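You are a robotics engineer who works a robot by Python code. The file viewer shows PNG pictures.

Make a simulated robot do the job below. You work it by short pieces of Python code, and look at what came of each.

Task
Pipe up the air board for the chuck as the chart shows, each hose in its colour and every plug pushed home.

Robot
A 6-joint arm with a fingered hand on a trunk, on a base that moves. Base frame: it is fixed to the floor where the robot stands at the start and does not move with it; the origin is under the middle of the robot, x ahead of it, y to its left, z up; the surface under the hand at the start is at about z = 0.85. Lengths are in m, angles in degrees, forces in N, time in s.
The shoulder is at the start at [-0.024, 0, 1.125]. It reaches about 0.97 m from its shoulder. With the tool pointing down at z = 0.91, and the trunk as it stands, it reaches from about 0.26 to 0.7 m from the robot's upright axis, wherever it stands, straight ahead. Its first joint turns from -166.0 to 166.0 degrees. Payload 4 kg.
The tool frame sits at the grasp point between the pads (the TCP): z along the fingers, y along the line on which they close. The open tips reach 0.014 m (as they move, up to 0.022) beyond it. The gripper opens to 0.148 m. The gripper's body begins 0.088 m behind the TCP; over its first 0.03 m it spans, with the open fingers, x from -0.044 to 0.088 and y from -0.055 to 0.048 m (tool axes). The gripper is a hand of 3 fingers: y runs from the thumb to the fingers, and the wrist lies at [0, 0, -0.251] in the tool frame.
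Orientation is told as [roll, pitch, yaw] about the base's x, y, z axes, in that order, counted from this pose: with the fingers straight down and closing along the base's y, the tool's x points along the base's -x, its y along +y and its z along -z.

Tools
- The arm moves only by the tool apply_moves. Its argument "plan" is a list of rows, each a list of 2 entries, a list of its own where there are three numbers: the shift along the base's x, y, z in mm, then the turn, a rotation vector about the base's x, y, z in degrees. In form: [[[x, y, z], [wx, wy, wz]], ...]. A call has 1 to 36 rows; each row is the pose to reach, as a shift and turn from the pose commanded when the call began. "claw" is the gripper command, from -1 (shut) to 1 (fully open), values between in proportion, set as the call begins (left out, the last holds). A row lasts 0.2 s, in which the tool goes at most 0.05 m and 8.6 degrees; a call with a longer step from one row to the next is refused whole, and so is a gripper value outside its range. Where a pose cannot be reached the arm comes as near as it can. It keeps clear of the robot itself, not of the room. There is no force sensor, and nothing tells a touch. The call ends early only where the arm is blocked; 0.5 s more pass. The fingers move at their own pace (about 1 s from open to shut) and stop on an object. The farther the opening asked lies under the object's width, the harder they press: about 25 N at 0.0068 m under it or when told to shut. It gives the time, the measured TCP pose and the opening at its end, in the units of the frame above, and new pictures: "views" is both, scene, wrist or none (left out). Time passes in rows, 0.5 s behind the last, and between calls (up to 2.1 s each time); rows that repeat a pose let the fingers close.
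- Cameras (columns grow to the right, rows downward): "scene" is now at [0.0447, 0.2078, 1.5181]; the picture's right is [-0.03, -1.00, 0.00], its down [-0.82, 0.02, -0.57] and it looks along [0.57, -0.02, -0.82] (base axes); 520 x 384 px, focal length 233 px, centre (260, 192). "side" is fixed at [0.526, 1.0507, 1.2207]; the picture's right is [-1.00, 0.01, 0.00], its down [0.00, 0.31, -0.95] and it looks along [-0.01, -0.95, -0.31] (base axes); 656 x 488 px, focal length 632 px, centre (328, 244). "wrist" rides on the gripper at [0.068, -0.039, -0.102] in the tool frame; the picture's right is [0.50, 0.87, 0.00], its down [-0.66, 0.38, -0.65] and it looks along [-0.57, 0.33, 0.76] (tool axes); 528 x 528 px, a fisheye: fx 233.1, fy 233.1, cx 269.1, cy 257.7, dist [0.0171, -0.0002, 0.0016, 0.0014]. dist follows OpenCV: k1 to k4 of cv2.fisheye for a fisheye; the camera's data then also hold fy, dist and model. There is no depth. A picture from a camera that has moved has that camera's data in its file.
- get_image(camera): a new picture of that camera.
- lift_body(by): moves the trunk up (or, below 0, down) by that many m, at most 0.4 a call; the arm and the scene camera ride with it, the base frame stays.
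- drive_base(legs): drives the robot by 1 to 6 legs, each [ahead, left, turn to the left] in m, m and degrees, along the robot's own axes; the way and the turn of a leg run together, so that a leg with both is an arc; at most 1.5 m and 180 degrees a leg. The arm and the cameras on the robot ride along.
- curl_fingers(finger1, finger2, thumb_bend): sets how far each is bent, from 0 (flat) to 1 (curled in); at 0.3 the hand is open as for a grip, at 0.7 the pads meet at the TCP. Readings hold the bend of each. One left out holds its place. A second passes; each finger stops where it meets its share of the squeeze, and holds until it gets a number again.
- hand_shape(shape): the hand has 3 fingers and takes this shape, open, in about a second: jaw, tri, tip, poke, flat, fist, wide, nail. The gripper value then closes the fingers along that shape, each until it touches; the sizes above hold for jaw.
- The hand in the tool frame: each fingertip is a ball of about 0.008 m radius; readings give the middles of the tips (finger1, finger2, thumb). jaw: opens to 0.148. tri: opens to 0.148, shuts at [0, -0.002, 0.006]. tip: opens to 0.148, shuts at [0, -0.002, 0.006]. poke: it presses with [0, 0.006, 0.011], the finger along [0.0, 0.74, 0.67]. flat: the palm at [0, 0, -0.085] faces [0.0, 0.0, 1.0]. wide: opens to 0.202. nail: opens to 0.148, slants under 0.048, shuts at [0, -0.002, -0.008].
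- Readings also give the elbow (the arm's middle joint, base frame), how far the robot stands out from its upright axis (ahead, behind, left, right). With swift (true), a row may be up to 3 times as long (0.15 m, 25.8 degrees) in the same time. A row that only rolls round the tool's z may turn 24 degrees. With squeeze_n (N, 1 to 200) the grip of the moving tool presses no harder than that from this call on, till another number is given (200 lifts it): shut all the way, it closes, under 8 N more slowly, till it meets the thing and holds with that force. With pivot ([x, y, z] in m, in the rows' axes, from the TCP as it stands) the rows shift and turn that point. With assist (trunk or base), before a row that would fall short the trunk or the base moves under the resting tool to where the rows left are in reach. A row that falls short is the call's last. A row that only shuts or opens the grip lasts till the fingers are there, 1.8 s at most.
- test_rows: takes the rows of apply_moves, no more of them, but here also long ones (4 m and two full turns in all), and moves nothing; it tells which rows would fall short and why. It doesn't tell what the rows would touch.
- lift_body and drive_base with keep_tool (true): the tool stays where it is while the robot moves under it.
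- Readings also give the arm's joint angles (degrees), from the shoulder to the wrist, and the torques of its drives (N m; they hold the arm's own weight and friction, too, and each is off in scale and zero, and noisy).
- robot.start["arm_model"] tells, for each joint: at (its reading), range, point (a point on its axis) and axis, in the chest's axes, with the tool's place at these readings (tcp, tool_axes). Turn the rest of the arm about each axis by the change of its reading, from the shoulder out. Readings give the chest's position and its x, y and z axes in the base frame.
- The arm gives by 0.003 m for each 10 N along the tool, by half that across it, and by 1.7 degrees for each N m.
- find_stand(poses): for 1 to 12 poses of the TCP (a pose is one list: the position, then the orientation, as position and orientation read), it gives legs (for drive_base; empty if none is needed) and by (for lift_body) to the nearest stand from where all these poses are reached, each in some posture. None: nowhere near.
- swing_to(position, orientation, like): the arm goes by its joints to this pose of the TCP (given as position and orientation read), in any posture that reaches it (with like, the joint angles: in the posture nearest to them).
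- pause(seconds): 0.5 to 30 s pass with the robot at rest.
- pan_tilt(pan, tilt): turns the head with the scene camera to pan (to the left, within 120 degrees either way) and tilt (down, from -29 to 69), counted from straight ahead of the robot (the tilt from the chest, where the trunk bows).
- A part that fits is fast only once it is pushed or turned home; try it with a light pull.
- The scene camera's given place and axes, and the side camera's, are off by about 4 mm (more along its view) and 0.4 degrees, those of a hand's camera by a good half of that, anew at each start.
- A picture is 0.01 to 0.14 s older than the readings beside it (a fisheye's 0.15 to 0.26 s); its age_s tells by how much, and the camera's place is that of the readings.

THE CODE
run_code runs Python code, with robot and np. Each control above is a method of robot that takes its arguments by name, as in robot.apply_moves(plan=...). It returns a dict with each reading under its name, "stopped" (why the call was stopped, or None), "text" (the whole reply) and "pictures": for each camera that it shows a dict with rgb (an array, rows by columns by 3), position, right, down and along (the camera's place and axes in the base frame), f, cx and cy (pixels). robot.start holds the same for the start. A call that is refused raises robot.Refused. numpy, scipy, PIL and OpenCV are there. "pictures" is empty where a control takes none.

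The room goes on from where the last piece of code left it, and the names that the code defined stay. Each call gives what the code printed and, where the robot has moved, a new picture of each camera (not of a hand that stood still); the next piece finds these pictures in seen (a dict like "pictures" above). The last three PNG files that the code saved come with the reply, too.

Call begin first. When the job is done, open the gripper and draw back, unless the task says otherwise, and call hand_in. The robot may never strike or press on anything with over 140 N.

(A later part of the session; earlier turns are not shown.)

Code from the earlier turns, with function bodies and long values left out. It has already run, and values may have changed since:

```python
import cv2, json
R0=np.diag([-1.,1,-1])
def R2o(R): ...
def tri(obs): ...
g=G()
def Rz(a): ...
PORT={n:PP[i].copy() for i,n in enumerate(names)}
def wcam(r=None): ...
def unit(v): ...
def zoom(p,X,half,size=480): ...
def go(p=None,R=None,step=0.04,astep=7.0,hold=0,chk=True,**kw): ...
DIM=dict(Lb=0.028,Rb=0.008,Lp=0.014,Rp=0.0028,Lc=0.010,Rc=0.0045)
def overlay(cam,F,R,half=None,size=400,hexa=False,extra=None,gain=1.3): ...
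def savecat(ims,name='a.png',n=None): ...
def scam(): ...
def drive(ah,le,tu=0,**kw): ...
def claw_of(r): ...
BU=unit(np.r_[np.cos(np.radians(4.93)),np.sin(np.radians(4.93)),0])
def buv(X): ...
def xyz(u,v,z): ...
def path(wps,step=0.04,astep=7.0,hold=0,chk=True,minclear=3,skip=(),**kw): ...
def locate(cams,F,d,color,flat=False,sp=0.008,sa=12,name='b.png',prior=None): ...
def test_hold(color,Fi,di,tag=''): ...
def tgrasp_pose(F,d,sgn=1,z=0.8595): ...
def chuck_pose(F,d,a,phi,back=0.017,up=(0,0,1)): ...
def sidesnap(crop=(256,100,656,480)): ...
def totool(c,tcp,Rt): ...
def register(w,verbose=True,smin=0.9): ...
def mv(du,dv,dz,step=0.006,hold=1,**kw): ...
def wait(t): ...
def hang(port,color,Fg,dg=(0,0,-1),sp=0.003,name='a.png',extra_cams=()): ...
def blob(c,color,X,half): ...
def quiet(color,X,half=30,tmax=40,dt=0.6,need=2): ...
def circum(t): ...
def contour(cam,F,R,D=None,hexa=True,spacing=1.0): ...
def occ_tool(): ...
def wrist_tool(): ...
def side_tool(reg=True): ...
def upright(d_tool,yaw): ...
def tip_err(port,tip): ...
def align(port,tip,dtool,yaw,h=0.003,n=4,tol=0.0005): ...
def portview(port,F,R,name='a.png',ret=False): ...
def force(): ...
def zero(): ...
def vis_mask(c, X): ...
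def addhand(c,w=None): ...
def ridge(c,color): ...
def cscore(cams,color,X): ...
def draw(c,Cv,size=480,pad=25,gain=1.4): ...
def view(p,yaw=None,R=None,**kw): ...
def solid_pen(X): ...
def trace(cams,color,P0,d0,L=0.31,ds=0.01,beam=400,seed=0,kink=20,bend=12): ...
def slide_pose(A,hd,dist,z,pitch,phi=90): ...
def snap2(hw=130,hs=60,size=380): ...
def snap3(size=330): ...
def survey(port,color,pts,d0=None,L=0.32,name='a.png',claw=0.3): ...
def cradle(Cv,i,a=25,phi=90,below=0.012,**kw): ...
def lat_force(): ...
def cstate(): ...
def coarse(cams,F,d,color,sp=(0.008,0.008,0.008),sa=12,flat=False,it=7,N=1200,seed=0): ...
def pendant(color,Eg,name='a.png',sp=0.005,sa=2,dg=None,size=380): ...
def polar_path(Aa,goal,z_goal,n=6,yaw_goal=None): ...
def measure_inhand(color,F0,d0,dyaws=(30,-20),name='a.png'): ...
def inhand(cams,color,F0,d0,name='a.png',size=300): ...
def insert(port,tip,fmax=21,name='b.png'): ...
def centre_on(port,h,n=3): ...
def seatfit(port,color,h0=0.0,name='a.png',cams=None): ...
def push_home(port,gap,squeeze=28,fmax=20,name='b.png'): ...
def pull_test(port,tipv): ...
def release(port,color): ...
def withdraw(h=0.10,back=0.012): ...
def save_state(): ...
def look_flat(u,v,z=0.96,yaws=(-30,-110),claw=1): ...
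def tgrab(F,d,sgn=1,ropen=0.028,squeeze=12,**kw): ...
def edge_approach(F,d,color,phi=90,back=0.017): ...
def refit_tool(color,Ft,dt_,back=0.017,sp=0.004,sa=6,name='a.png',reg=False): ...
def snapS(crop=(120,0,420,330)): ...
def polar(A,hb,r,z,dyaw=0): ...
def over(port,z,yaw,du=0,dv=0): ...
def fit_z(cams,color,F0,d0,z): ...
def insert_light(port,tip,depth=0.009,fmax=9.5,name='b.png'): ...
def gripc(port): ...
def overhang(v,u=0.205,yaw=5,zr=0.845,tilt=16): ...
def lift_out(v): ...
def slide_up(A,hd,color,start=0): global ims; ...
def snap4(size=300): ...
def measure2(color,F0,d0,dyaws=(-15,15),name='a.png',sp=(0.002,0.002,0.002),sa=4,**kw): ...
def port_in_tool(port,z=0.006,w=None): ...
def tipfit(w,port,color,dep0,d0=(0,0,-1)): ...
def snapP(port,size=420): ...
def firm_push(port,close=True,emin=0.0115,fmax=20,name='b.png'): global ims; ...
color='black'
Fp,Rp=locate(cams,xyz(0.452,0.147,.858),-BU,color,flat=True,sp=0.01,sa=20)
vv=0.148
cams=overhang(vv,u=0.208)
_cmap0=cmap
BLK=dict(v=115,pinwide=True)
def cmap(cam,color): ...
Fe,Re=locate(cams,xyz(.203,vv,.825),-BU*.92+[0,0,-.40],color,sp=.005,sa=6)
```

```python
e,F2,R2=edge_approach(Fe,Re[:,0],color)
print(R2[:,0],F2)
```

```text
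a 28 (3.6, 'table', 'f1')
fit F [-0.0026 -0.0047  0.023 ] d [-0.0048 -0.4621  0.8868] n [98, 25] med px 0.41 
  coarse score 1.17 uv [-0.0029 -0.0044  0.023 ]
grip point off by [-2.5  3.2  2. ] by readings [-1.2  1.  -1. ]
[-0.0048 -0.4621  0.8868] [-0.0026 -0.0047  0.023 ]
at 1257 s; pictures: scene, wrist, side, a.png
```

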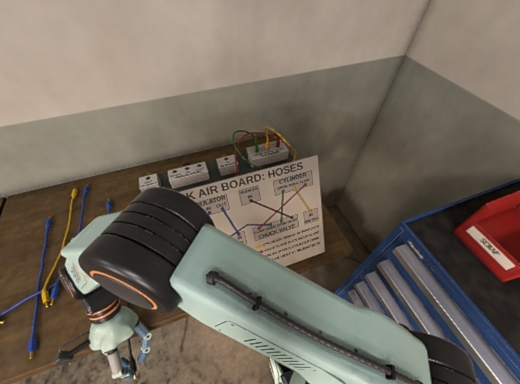

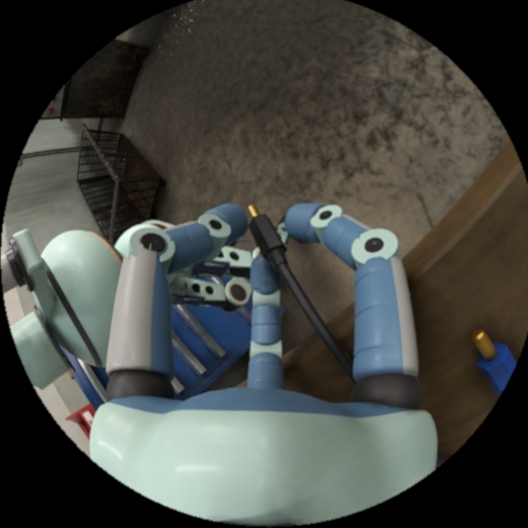

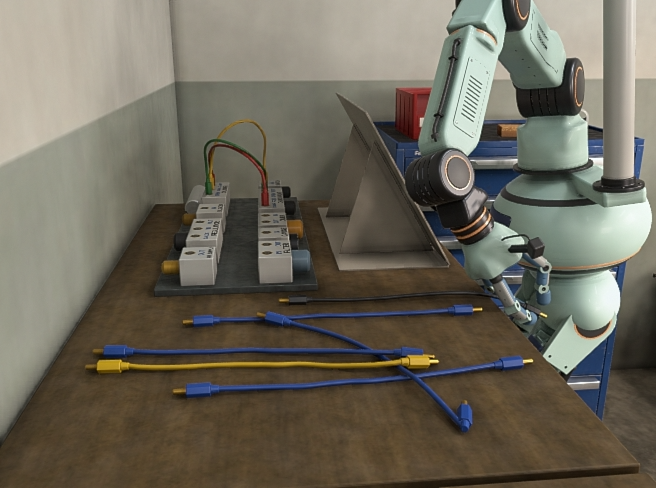

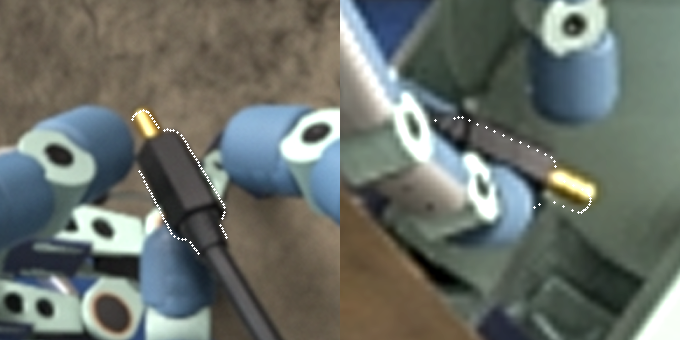

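```python
e=np.array([-0.0018,0.002,0.0005])
go(g.p+g.R@e,hold=3,quiet=True,minclear=-1); ims=[]; snap3()
go(hold=5,claw=-1,squeeze_n=25,chk=False,quiet=True); cstate(); snap3()
savecat(ims,'b.png')
t=np.array(g.last['fingertips']); c=circum(t); Rr=np.linalg.norm(t[0,:2]-c)
if np.linalg.norm(c)<0.0035 and Rr>0.0102:
    lift_out(0.165)
    go(xyz(0.42,0.15,1.19),Rz(-60)@R0,step=0.015,astep=3,quiet=True); cstate()
    drive(0.09,0.11); wait(1); print(buv(g.p))
    Fi,Ri=measure_inhand(color,np.array([0.0005,-0.001,0.021]),unit([0,-0.1,1.]),dyaws=(25,-25))
```

```text
tips [[9.6, 6.3, 4.8], [-11.7, 5.6, 4.8], [0.3, -9.9, 5.4]] centre [-0.9  1.6] R 11.5 angles [ 24. 159. -84.]
tips [[9.6, 6.3, 4.8], [-10.8, 6.9, 4.9], [0.3, -9.9, 5.4]] centre [-0.8  1.5] R 11.4 angles [ 25. 152. -85.]
tips [[9.6, 6.3, 4.8], [-10.8, 6.9, 4.9], [-0.3, -9.8, 5.5]] centre [-0.7  1.6] R 11.4 angles [ 25. 152. -88.]
tips [[9.6, 6.3, 4.8], [-10.8, 6.9, 4.9], [-0.3, -9.8, 5.5]] centre [-0.7  1.6] R 11.4 angles [ 25. 152. -88.]
base [0.1515, -0.2102, -0.5] chest [0.0927, -0.2088, 1.1284] tcp [0.4944, 0.2911, 1.1888] None
[0.5176 0.2475 1.1888]
fit F [-0.0006 -0.0013  0.0196] d [ 0.0003 -0.199   0.98  ] n [42, 40, 44, 36, 41, 39] med px 0.34 
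in hand F [-0.6 -1.3 19.6] tip [-0.6 -4.2 33.9] tilt xy [  0.  -11.4] centre [-0.7  1.6  5.1]
at 1280 s; pictures: scene, wrist, side, b.png, a.png
```

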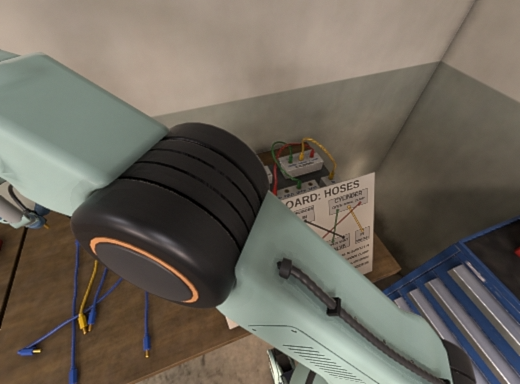

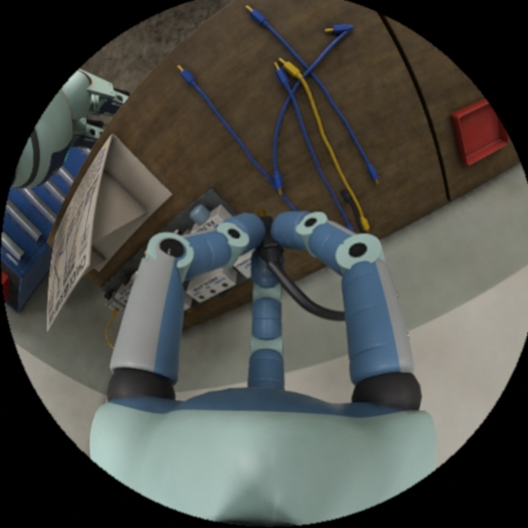

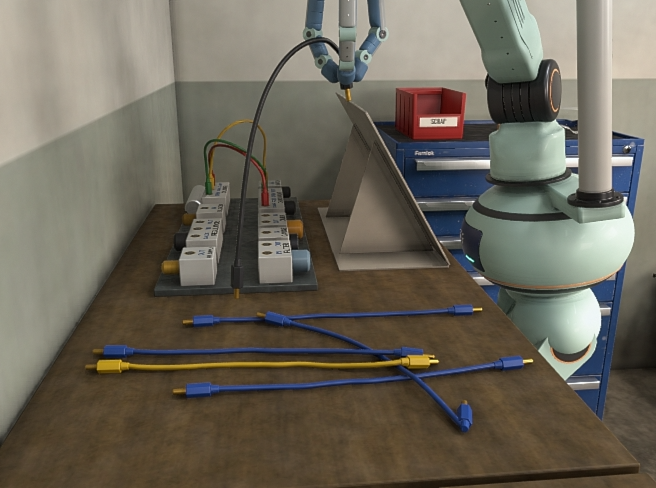

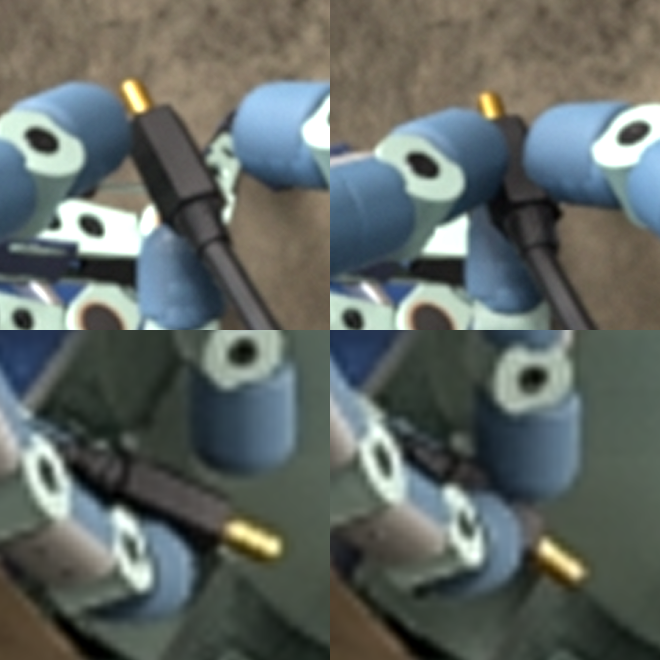

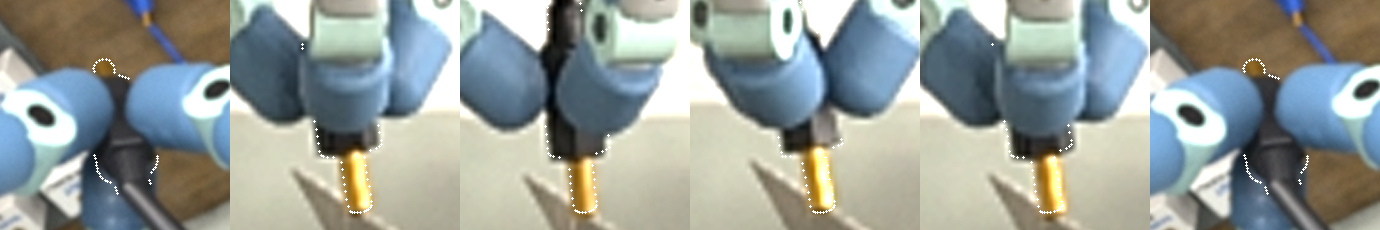

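```python
wait(2); w=wcam(); s=scam()
X,r_=tri([(w,345,196),(s,236,277)]); d=X-g.p; off=np.degrees(np.arctan2(d[1],d[0]))-(R2o(g.R)[2]+90); print(r_,buv(d),'heading rel. tool +y: %.0f'%off)
tip=Fi+DIM['Lp']*Ri[:,0]; dt=Ri[:,0].copy(); ims=[]
yw=105+4.93-90-off; print(yw)
path([(xyz(0.62,0.08,1.19),Rz(yw-10)@R0),(xyz(0.68,-0.04,1.19),Rz(yw)@R0),(xyz(0.703,-0.11,1.19),Rz(yw)@R0)],step=0.012,astep=3,quiet=True,hold=3); cstate(); wait(3); snapS()
savecat(ims,'a.png')
```

```text
[array([-0.1635, -0.4262]), array([-0.5517, -0.3103])] [ 0.136  0.055 -0.23 ] heading rel. tool +y: -3
22.692675057833064
tips [[9.6, 6.3, 4.8], [-10.5, 6.3, 3.8], [-0.3, -9.8, 5.5]] centre [-0.5  1.4] R 11.2 angles [ 26. 154. -89.]
at 1295 s; pictures: scene, wrist, side, a.png
```

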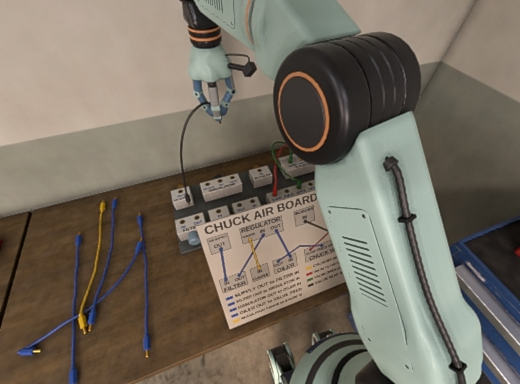

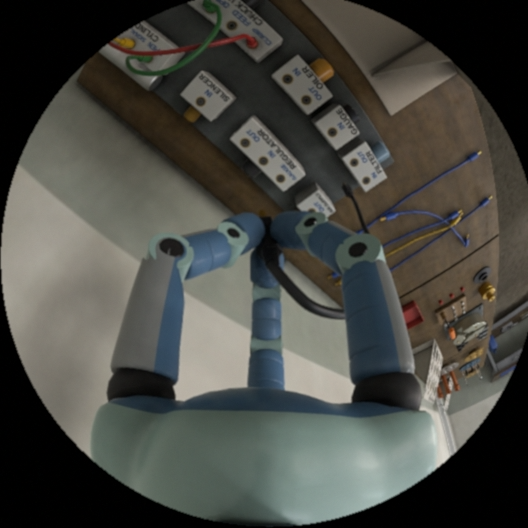

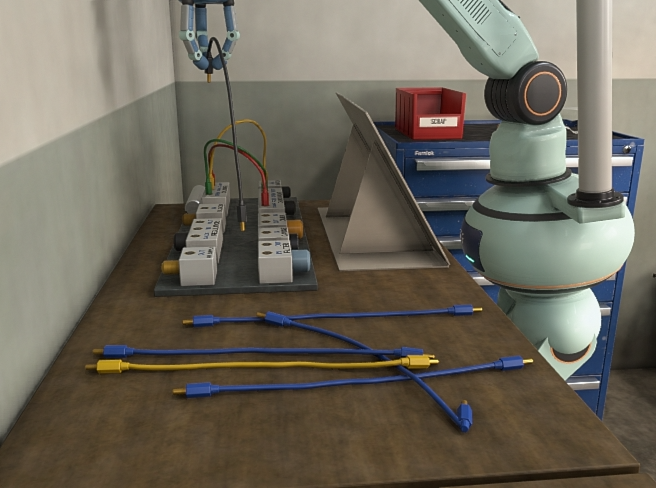

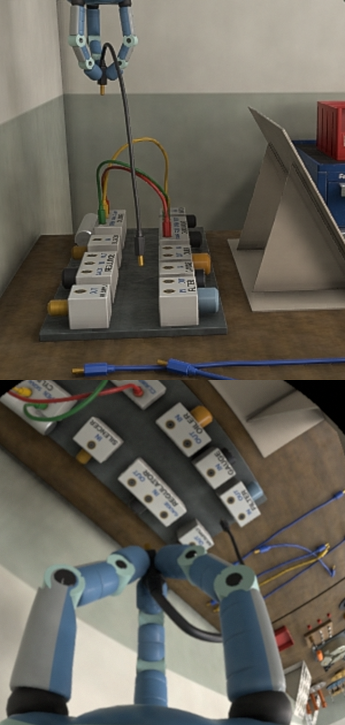

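```python
ims=[]; port='SILENCER IN'
go(xyz(0.706,-0.11,1.11),None,step=0.01,quiet=True,hold=1); snapS()
go(xyz(0.725,-0.14,1.04),Rz(10)@R0,step=0.01,astep=3,quiet=True,hold=1); snapS()
go(xyz(0.745,-0.175,0.975),Rz(-20)@R0,step=0.008,astep=3,quiet=True,hold=1); snapS(); cstate()
savecat(ims,'b.png')
Fi2,Ri2=measure_inhand(color,Fi,dt,dyaws=(-20,20))
```

```text
tips [[9.6, 6.3, 4.8], [-10.7, 6.2, 3.7], [-0.3, -9.8, 5.5]] centre [-0.5  1.4] R 11.2 angles [ 26. 155. -89.]
fit F [-0.0013 -0.0018  0.0192] d [ 0.0227 -0.2251  0.9741] n [21, 9, 17, 26, 9, 21] med px 0.3 
in hand F [-1.3 -1.8 19.2] tip [-1.  -5.1 33.4] tilt xy [  1.3 -12.9] centre [-0.4  1.4  4.8]
at 1308 s; pictures: scene, wrist, side, b.png, a.png
```

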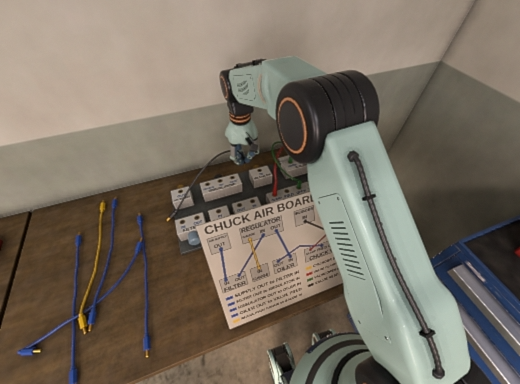

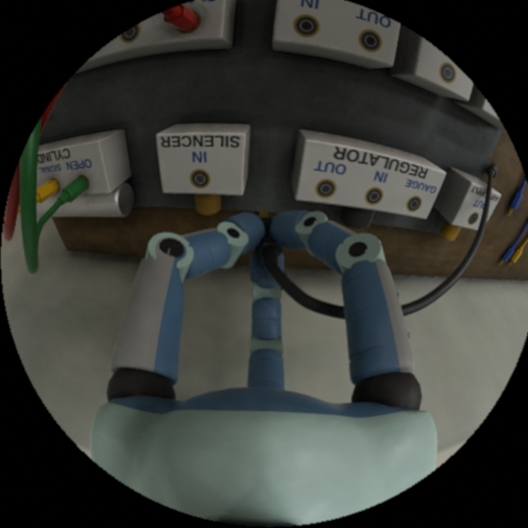

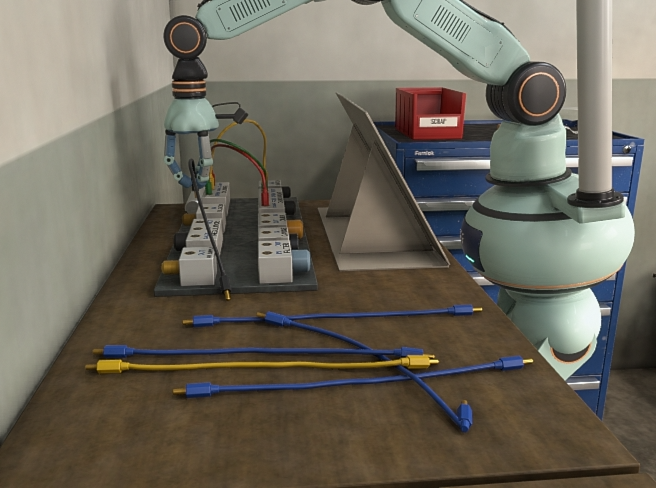

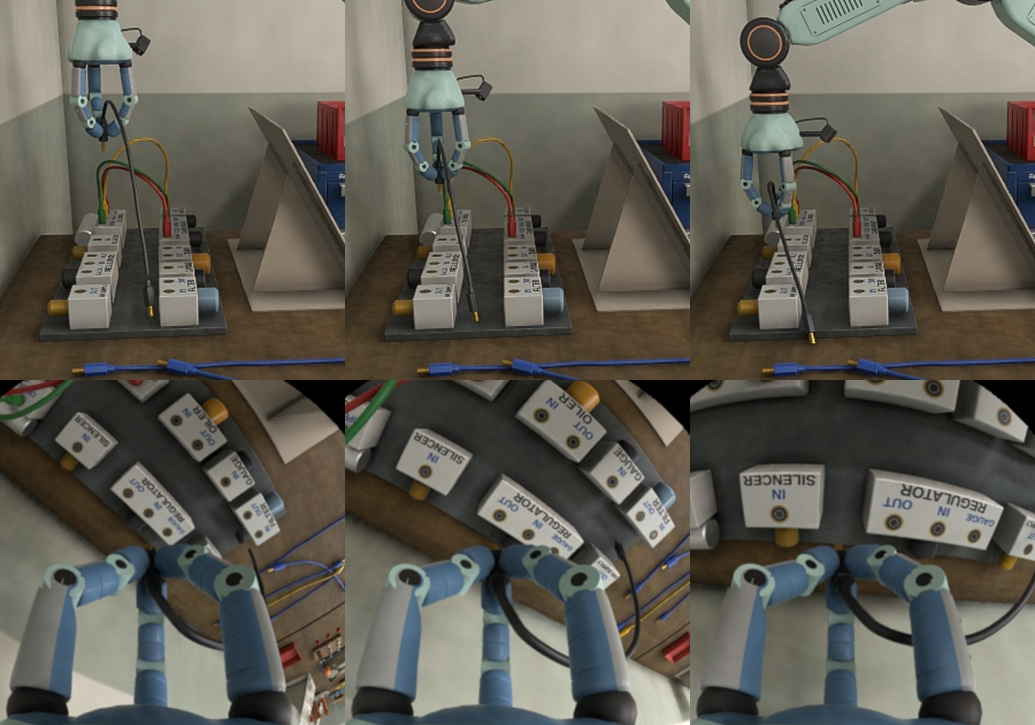

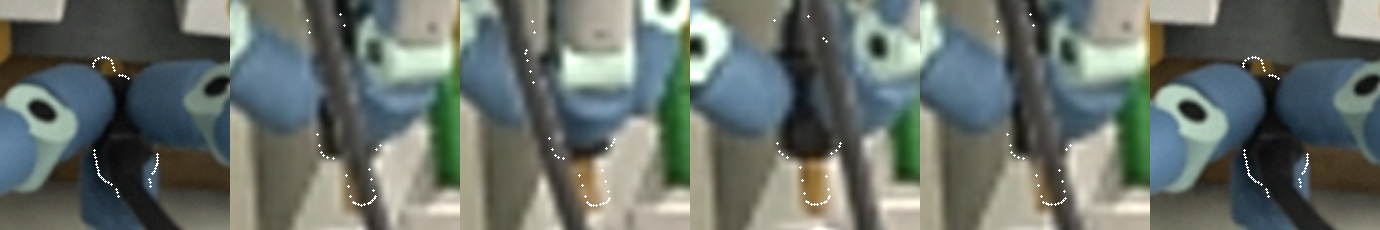

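```python
go(xyz(0.722,-0.215,0.957),Rz(-5)@R0,step=0.005,astep=3,quiet=True,hold=3,minclear=0)
cams=[wrist_tool(),side_tool()]
Fi2,Ri2=fit_z(cams,color,Fi,unit([0,-0.15,1]),0.0198); cstate()
savecat([overlay(c,Fi2,Ri2,size=450,half=0.026*c['f']/np.linalg.norm(c['position']),gain=2.0) for c in cams],'a.png')
```

```text
F [-0.1 -0.7 19.8] tip [-1.1 -1.3 34.4] tilt [-3.8 -2.4]
tips [[9.6, 6.3, 4.8], [-10.2, 5.9, 4.6], [-0.3, -9.8, 5.5]] centre [-0.2  1.2] R 11.0 angles [ 27. 155. -91.]
at 1311 s; pictures: scene, wrist, side, a.png
```

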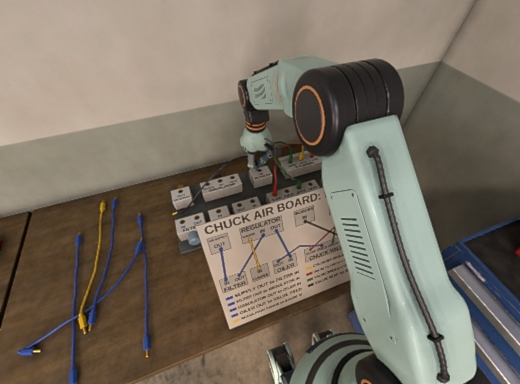

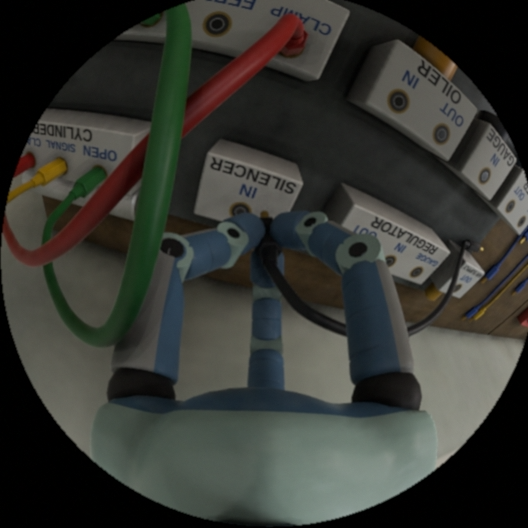

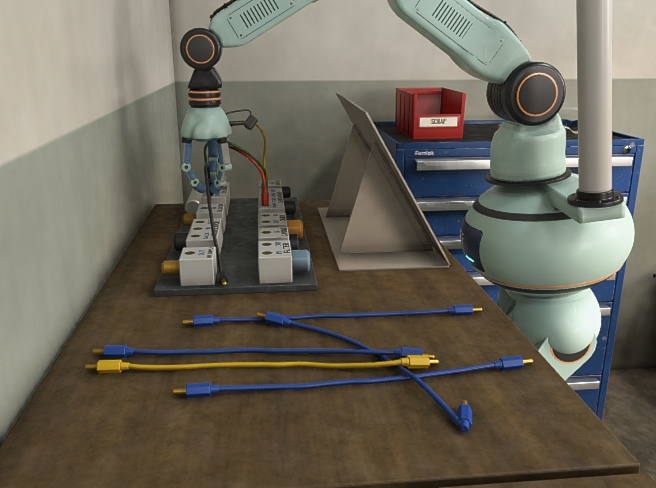

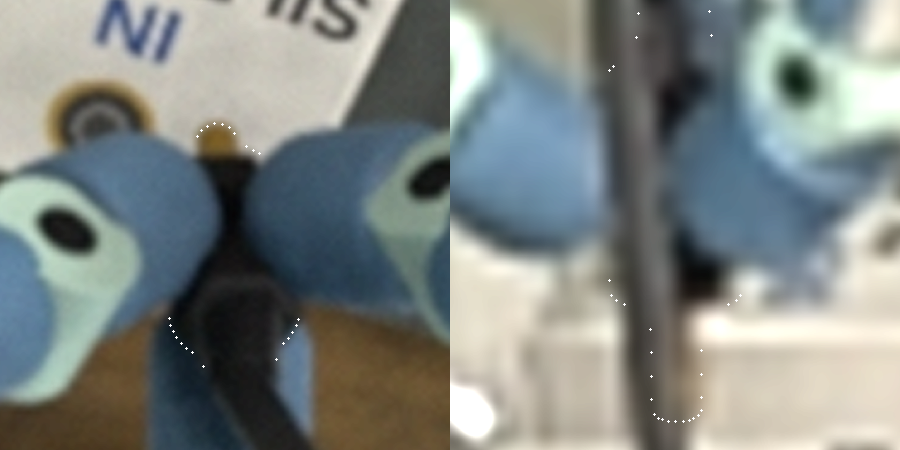

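```python
def refit_wrist(color,F,d,name=None):
    cw=wrist_tool(); F2,R2=fit_z([cw],color,F,d,F[2]); return F2,R2
Fi,Ri=Fi2,Ri2; dt=Ri[:,0].copy(); tip=Fi+DIM['Lp']*dt
R=upright(dt,-25); go(PORT[port]+xyz(-0.012,0,0.012)-R@tip,R,step=0.004,astep=2.5,hold=3,quiet=True,minclear=0)
Fi,Ri=refit_wrist(color,Fi,dt); dt=Ri[:,0].copy(); tip=Fi+DIM['Lp']*dt
align(port,tip,dt,-25); print(g.nreg,g.regnames)
portview(port,Fi,Ri,name='b.png')
```

```text
F [ 0.7 -1.3 19.8] tip [ 0.1 -2.2 34.4] tilt [-2.5 -3.7]
tip err uvz [ 4.6 -0.1  3. ]
tip err uvz [ 0.8 -0.4  2.4]
tip err uvz [-0.4  0.6  2.4]
tip err uvz [-0.4  0.6  2.4]
3 ['REG GAUGE', 'REG IN', 'REG OUT']
at 1317 s; pictures: scene, wrist, side, b.png
```

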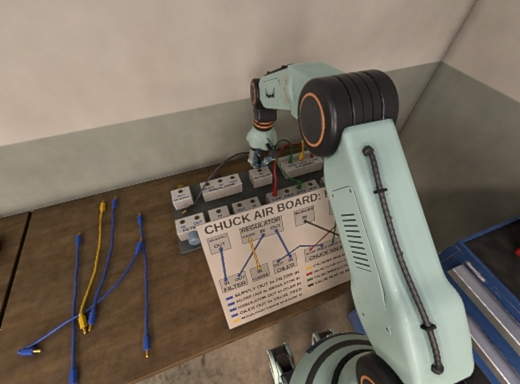

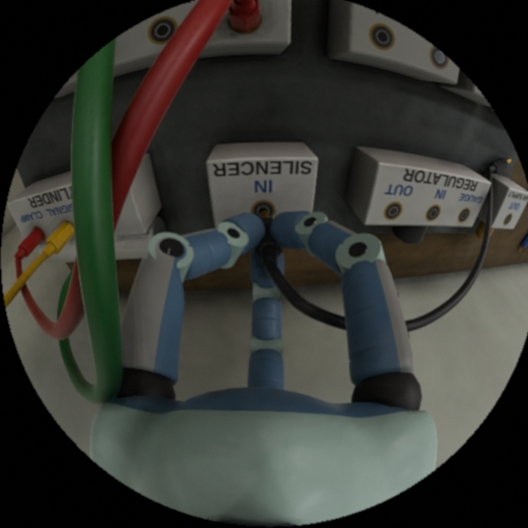

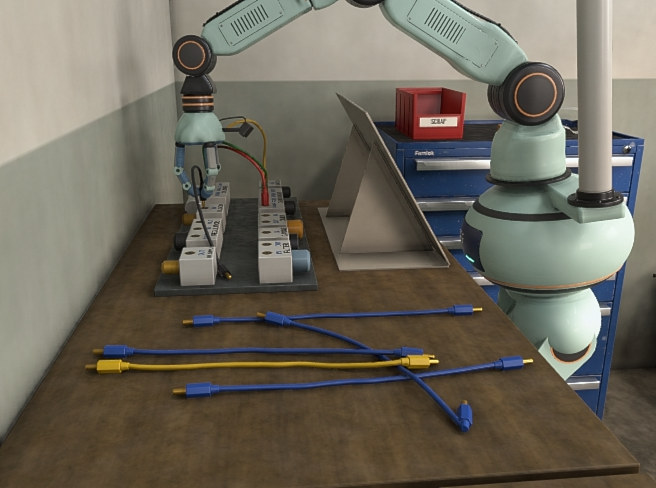

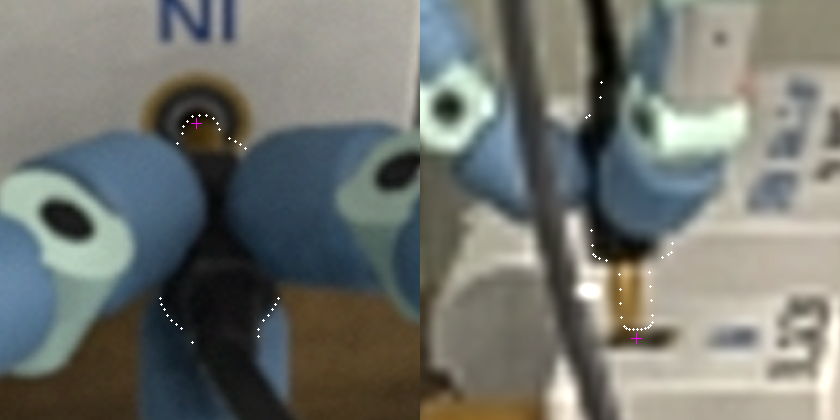

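```python
go(g.p+[0,0,0.004],hold=2,quiet=True,chk=False)
cams=[wrist_tool(),side_tool()]; ims=[]
for z_ in (0.0205,0.0217):
    F_,R_=fit_z(cams,color,Fi+[-0.001,0.001,0],dt,z_)
    ims.append(np.vstack([overlay(c,F_,R_,size=380,half=0.026*c['f']/np.linalg.norm(c['position']),gain=2.0) for c in cams]))
F_,R_=inhand(cams,color,F_,R_[:,0],name=None)
ims.append(np.vstack([overlay(c,F_,R_,size=380,half=0.026*c['f']/np.linalg.norm(c['position']),gain=2.0) for c in cams]))
savecat(ims,'a.png')
```

```text
F [-0.1 -0.6 20.5] tip [-1.  -1.3 35. ] tilt [-3.5 -2.9]
F [-0.8 -0.2 21.7] tip [-1.6 -1.  36.3] tilt [-2.8 -3.3]
fit F [-0.     -0.0006  0.0203] d [-0.0623 -0.0491  0.9968] n [31, 29] med px 0.15 
in hand F [-0.  -0.6 20.3] tip [-0.9 -1.3 34.9] tilt xy [-3.6 -2.8] centre [-0.5  1.4  4.9]
at 1318 s; pictures: scene, wrist, side, a.png
```

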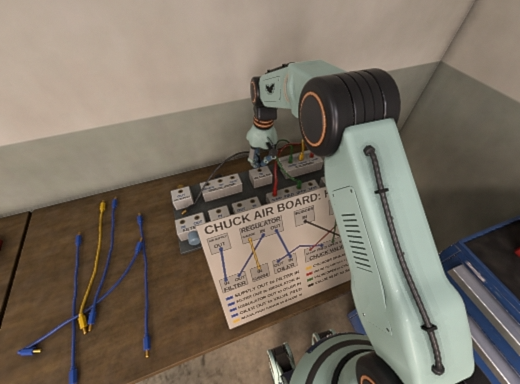

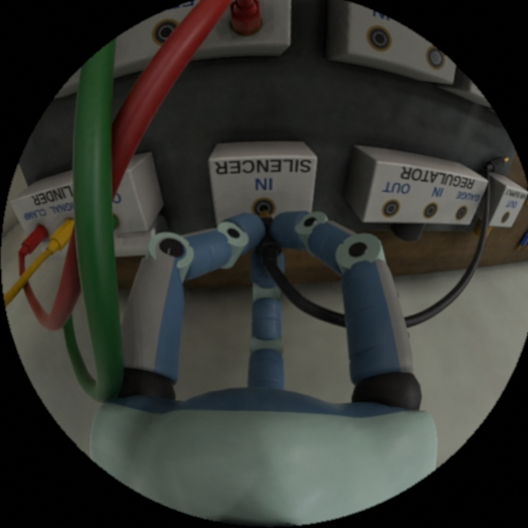

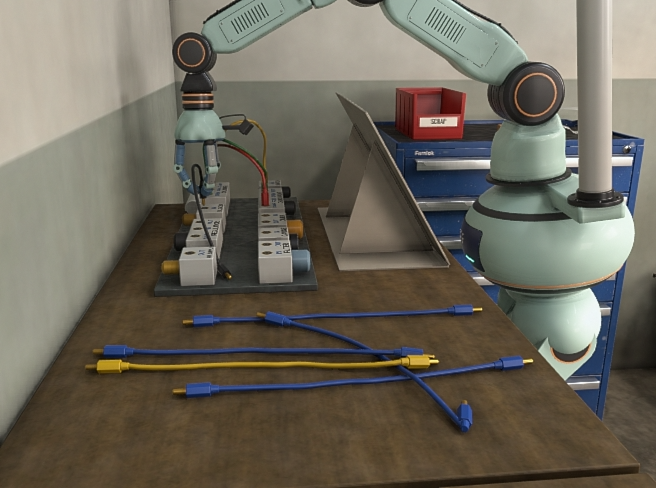

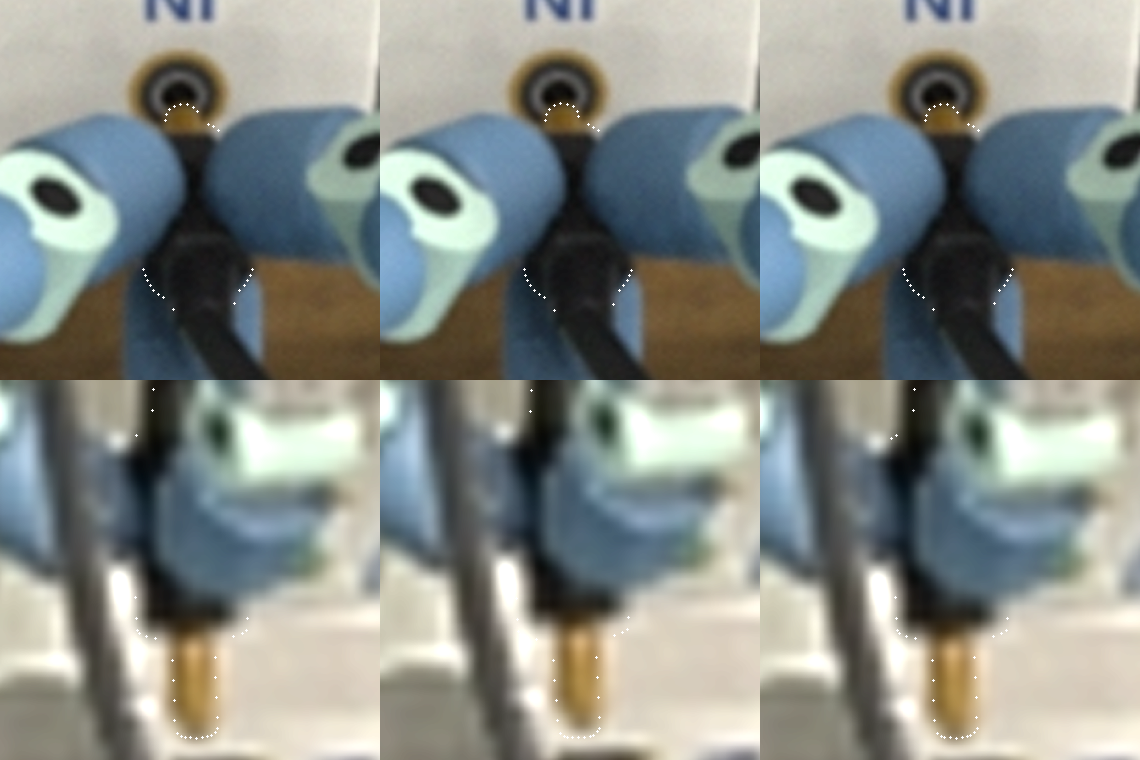

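```python
Fi,Ri=F_,R_; dt=Ri[:,0].copy(); tip=Fi+DIM['Lp']*dt
align(port,tip,dt,-25)
ok=insert(port,tip)
if ok and force()>18:
    pull_test(port,tip); gap=release(port,color)
    go(g.p+[0,0,0.03],step=0.006,quiet=True,chk=False)
    go(g.p+xyz(0.006,0.004,0.04),step=0.008,quiet=True,chk=False)
    go(g.p+xyz(0.0,0,0.09),step=0.015,quiet=True,chk=False); save_state()
```

```text
tip err uvz [0.  0.6 3.1]
tip err uvz [-0.4 -0.4  2.4]
tip err uvz [-0.5 -0.4  2.6]
tip err uvz [-0.7  0.2  4.4]
0.4/1N(0.5,-0.4) 1.8/2N(0.2,-0.8) 3.4/3N(-0.4,-0.2) 5.6/6N(-0.5,0.6) 8.2/4N(-0.0,0.6) 8.5/6N(-0.3,0.8) 9.4/9N(-0.5,0.4) 10.0/11N(-1.2,0.8) 11.4/15N(-0.7,0.6) 14.9/12N(-0.9,0.6) 15.6/14N(-0.9,0.6) 15.5/18N(-1.0,0.3) 16.0/21N(-0.8,0.3)
seated? True
tips [[9.6, 6.3, 4.8], [-10.2, 5.2, 4.7], [-0.3, -9.8, 5.5]] centre [-0.   1.1] R 10.9 angles [ 28. 158. -91.]
pull and re-press 15.8/13N 15.3/6N 15.3/2N 15.0/-3N 14.9/-5N 14.7/-1N 14.9/2N 15.1/8N 15.4/13N
SILENCER IN gap -1.3 mm tilt [ 0.1 -1.9]
at 1341 s; pictures: scene, wrist, side, b.png, a.png
```

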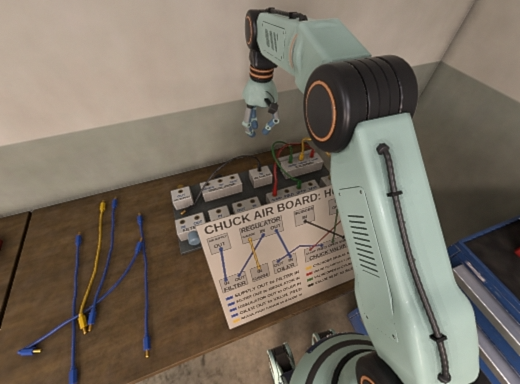

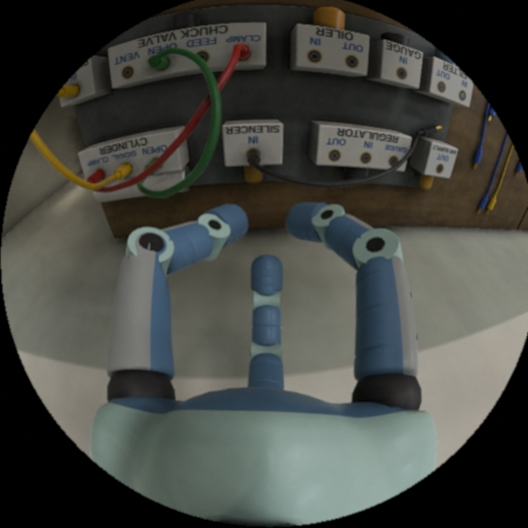

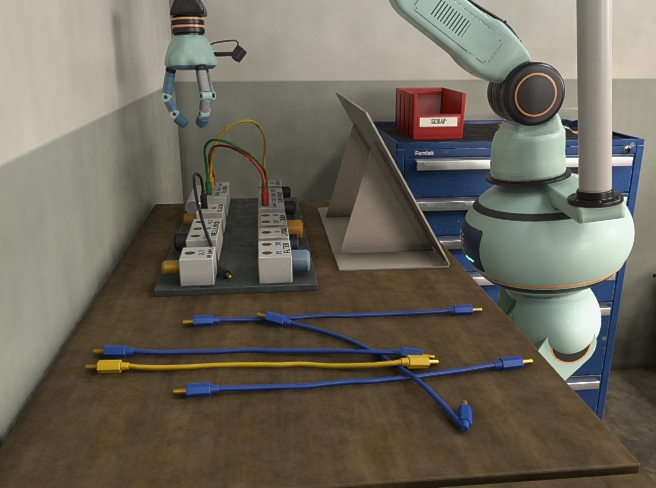

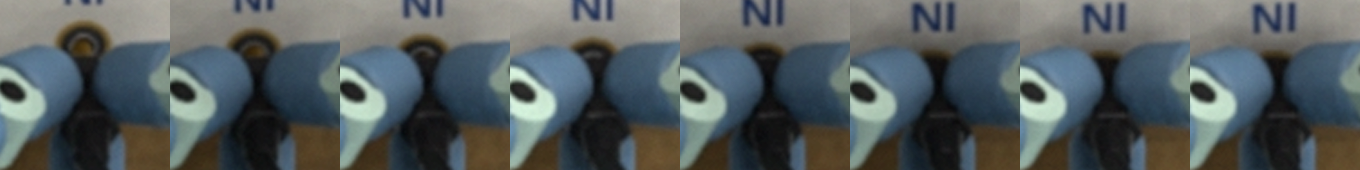

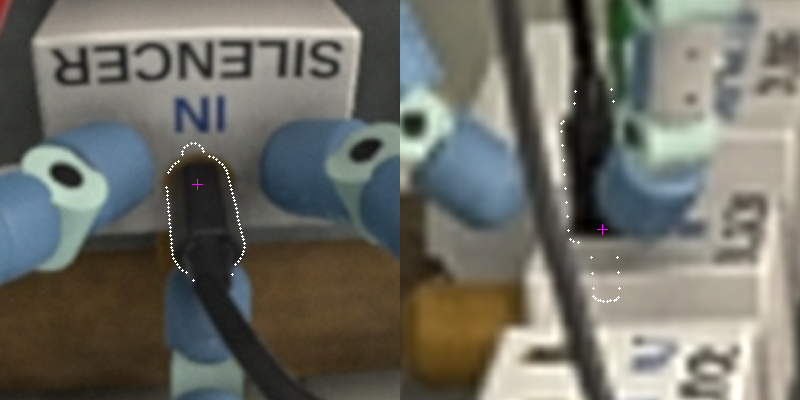

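```python
anchor='SILENCER IN'; va=buv(PORT[anchor])[1]
go(xyz(0.72,va+0.12,1.08),Rz(-40)@R0,quiet=True,claw=0.3,hold=2); cx=addhand(register(wcam(),False))
Cv,cams=survey(anchor,color,[(.70,va+.21,1.05,-150),(.71,va+.17,1.05,-205),(.69,va+.13,1.07,-205)],[0,.3,.95],name=None)
cams=[cx]+cams
savecat([draw(c,Cv,280,gain=2.0) for c in cams],'a.png')
savecat([draw(dict(c,rgb=(np.dstack([ridge(c,'black') if False else cmap(c,'black')]*3)*255).astype(np.uint8)),Cv,280,gain=1.0) for c in cams],'b.png')
```

```text
[[736.0, -230.0, 941.0], [736.0, -202.0, 949.0], [734.0, -172.0, 948.0], [733.0, -142.0, 948.0], [733.0, -112.0, 948.0], [731.0, -82.0, 946.0], [725.0, -54.0, 938.0], [718.0, -28.0, 924.0], [708.0, -5.0, 908.0], [696.0, 15.0, 890.0], [681.0, 35.0, 873.0]]
at 1349 s; pictures: scene, wrist, side, a.png, b.png
```

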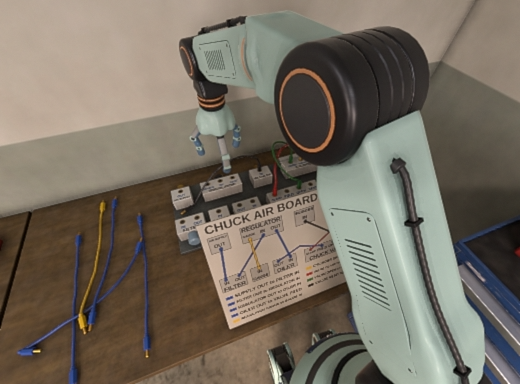

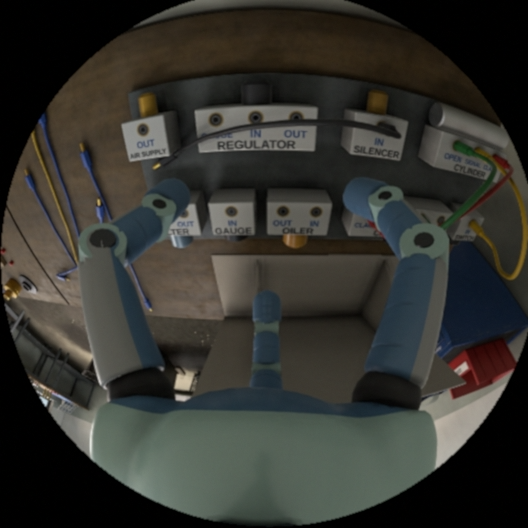

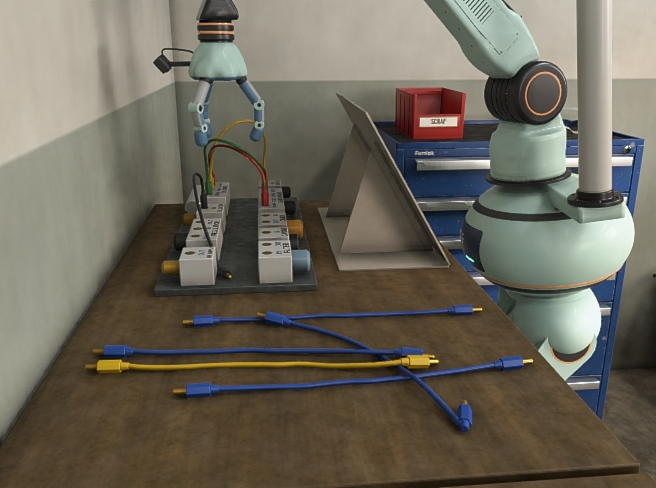

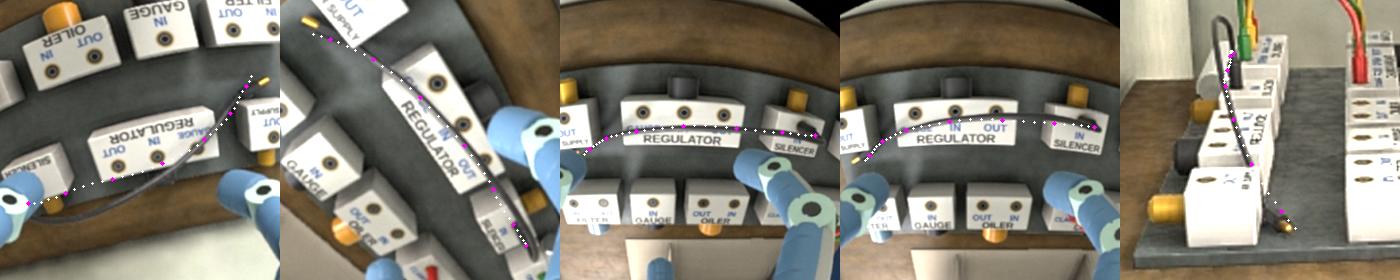

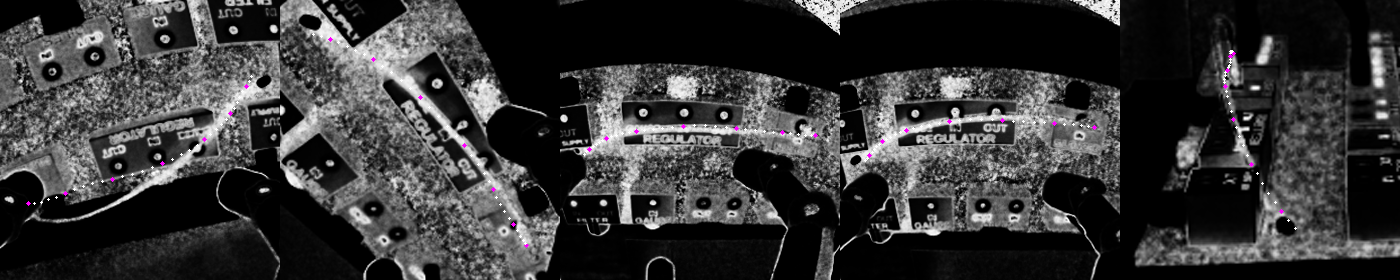

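```python
def darkline(c):
    gy=c['rgb'].astype(np.float32).mean(-1); bg=cv2.morphologyEx(gy,cv2.MORPH_CLOSE,cv2.getStructuringElement(cv2.MORPH_ELLIPSE,(13,13)))
    return np.clip((bg-cv2.GaussianBlur(gy,(0,0),0.8))/(bg+6)*3,0,1)
for c in cams:
    m=np.clip(0.35*cmap(c,'black')+0.9*darkline(c)*np.sqrt(cv2.GaussianBlur(cmap(c,'black'),(0,0),1)),0,1).astype(np.float32)
    c['rd_black']=0.6*cv2.GaussianBlur(m,(0,0),1.3)+0.4*cv2.GaussianBlur(m,(0,0),3.0)
Cv=trace([cx,cx]+cams[1:],color,PORT[anchor]+[0,0,.034],[0,.3,.95],L=0.32)
print((buv(Cv)[::3]*1000).round(0).tolist())
savecat([draw(c,Cv,280,gain=2.0) for c in cams],'a.png')
```

```text
[[736.0, -230.0, 941.0], [741.0, -214.0, 965.0], [744.0, -189.0, 981.0], [744.0, -160.0, 985.0], [742.0, -131.0, 979.0], [737.0, -104.0, 968.0], [732.0, -77.0, 955.0], [726.0, -51.0, 941.0], [720.0, -31.0, 920.0], [710.0, -13.0, 898.0], [699.0, 9.0, 882.0]]
at 1349 s; pictures: a.png
```

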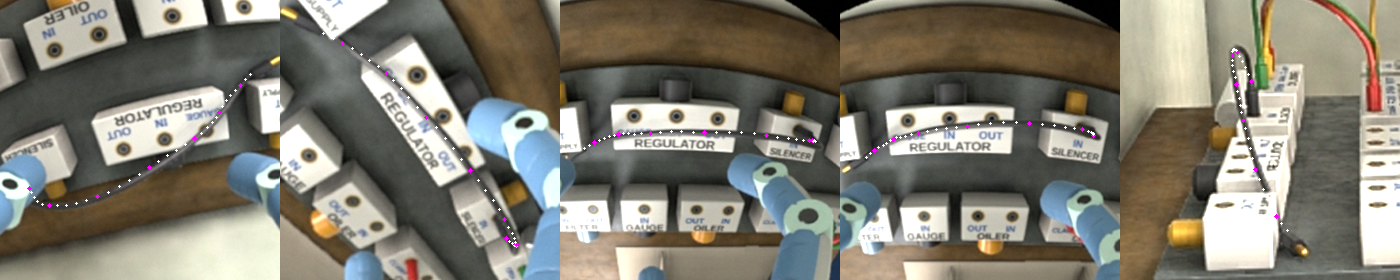

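```python
ims=[]
A=PORT[anchor]+[0,0,.034]
def hdir(hb): h=np.radians(hb+4.93); return np.array([np.cos(h),np.sin(h),0])
cradle(Cv,15,a=26); snap2(size=300); print(R2o(g.R),buv(g.p))
for (d_,z_,p_,hb) in [(.16,.965,47,95),(.215,.974,46,99)]:
    go(*slide_pose(A,hdir(hb),d_,z_,p_),step=.006,astep=3,quiet=True); print(d_,'lat %.1f'%lat_force()); snap2(size=300)
hd=hdir(100)
savecat(ims,'a.png')
```

```text
cradle at [ 0.7367 -0.1036  0.9679] [-0.1746  0.8926 -0.4157]
[ -39.436     0.     -163.9993] [ 0.7384 -0.1123  0.9616]
0.16 lat -1.1
0.215 lat -0.6
at 1361 s; pictures: scene, wrist, side, a.png
```

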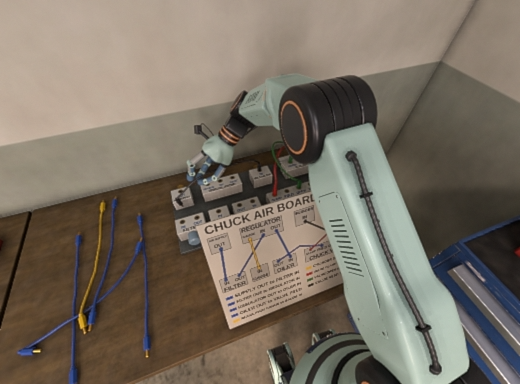

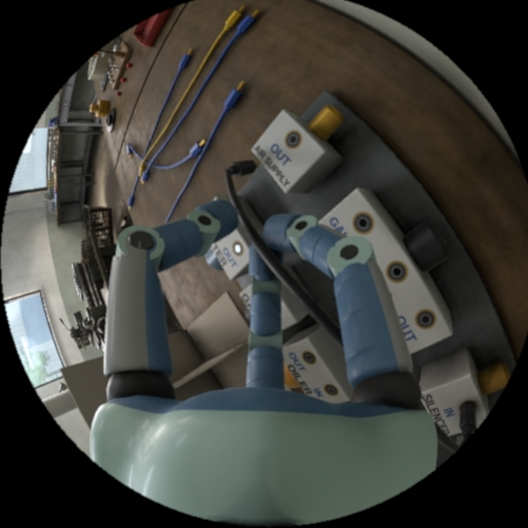

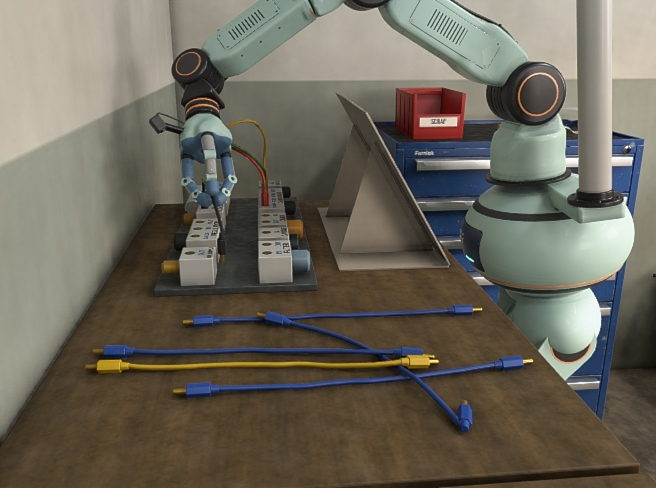

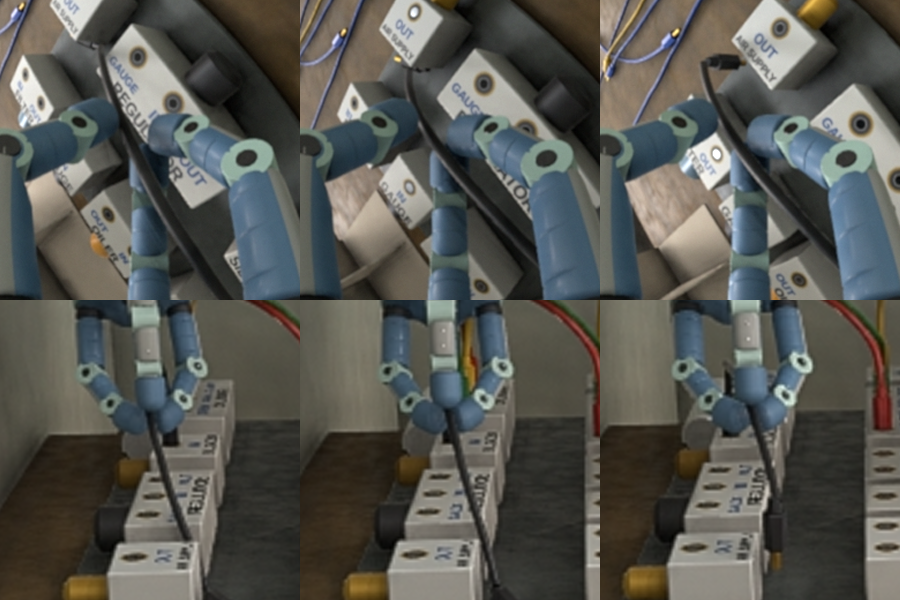

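```python
E,F,R=slide_up(A,hd,color)
ims=[]; snap4(380); savecat(ims,'b.png')
```

```text
lat -1.3
lat -4.1
lat -1.3
lat -1.6
tips [[6.2, 3.6, 4.9], [-7.0, 2.2, 5.9], [0.1, -37.1, 6.2]] centre [  1.7 -16.5] R 20.6 angles [ 77. 115. -94.]
hose end [  0.4 -18.2 -11.3] F [ -3.1 -18.2  22.8] tilt [-5.8 -0.1] score 0.98
at 1376 s; pictures: scene, wrist, side, a.png, b.png
```

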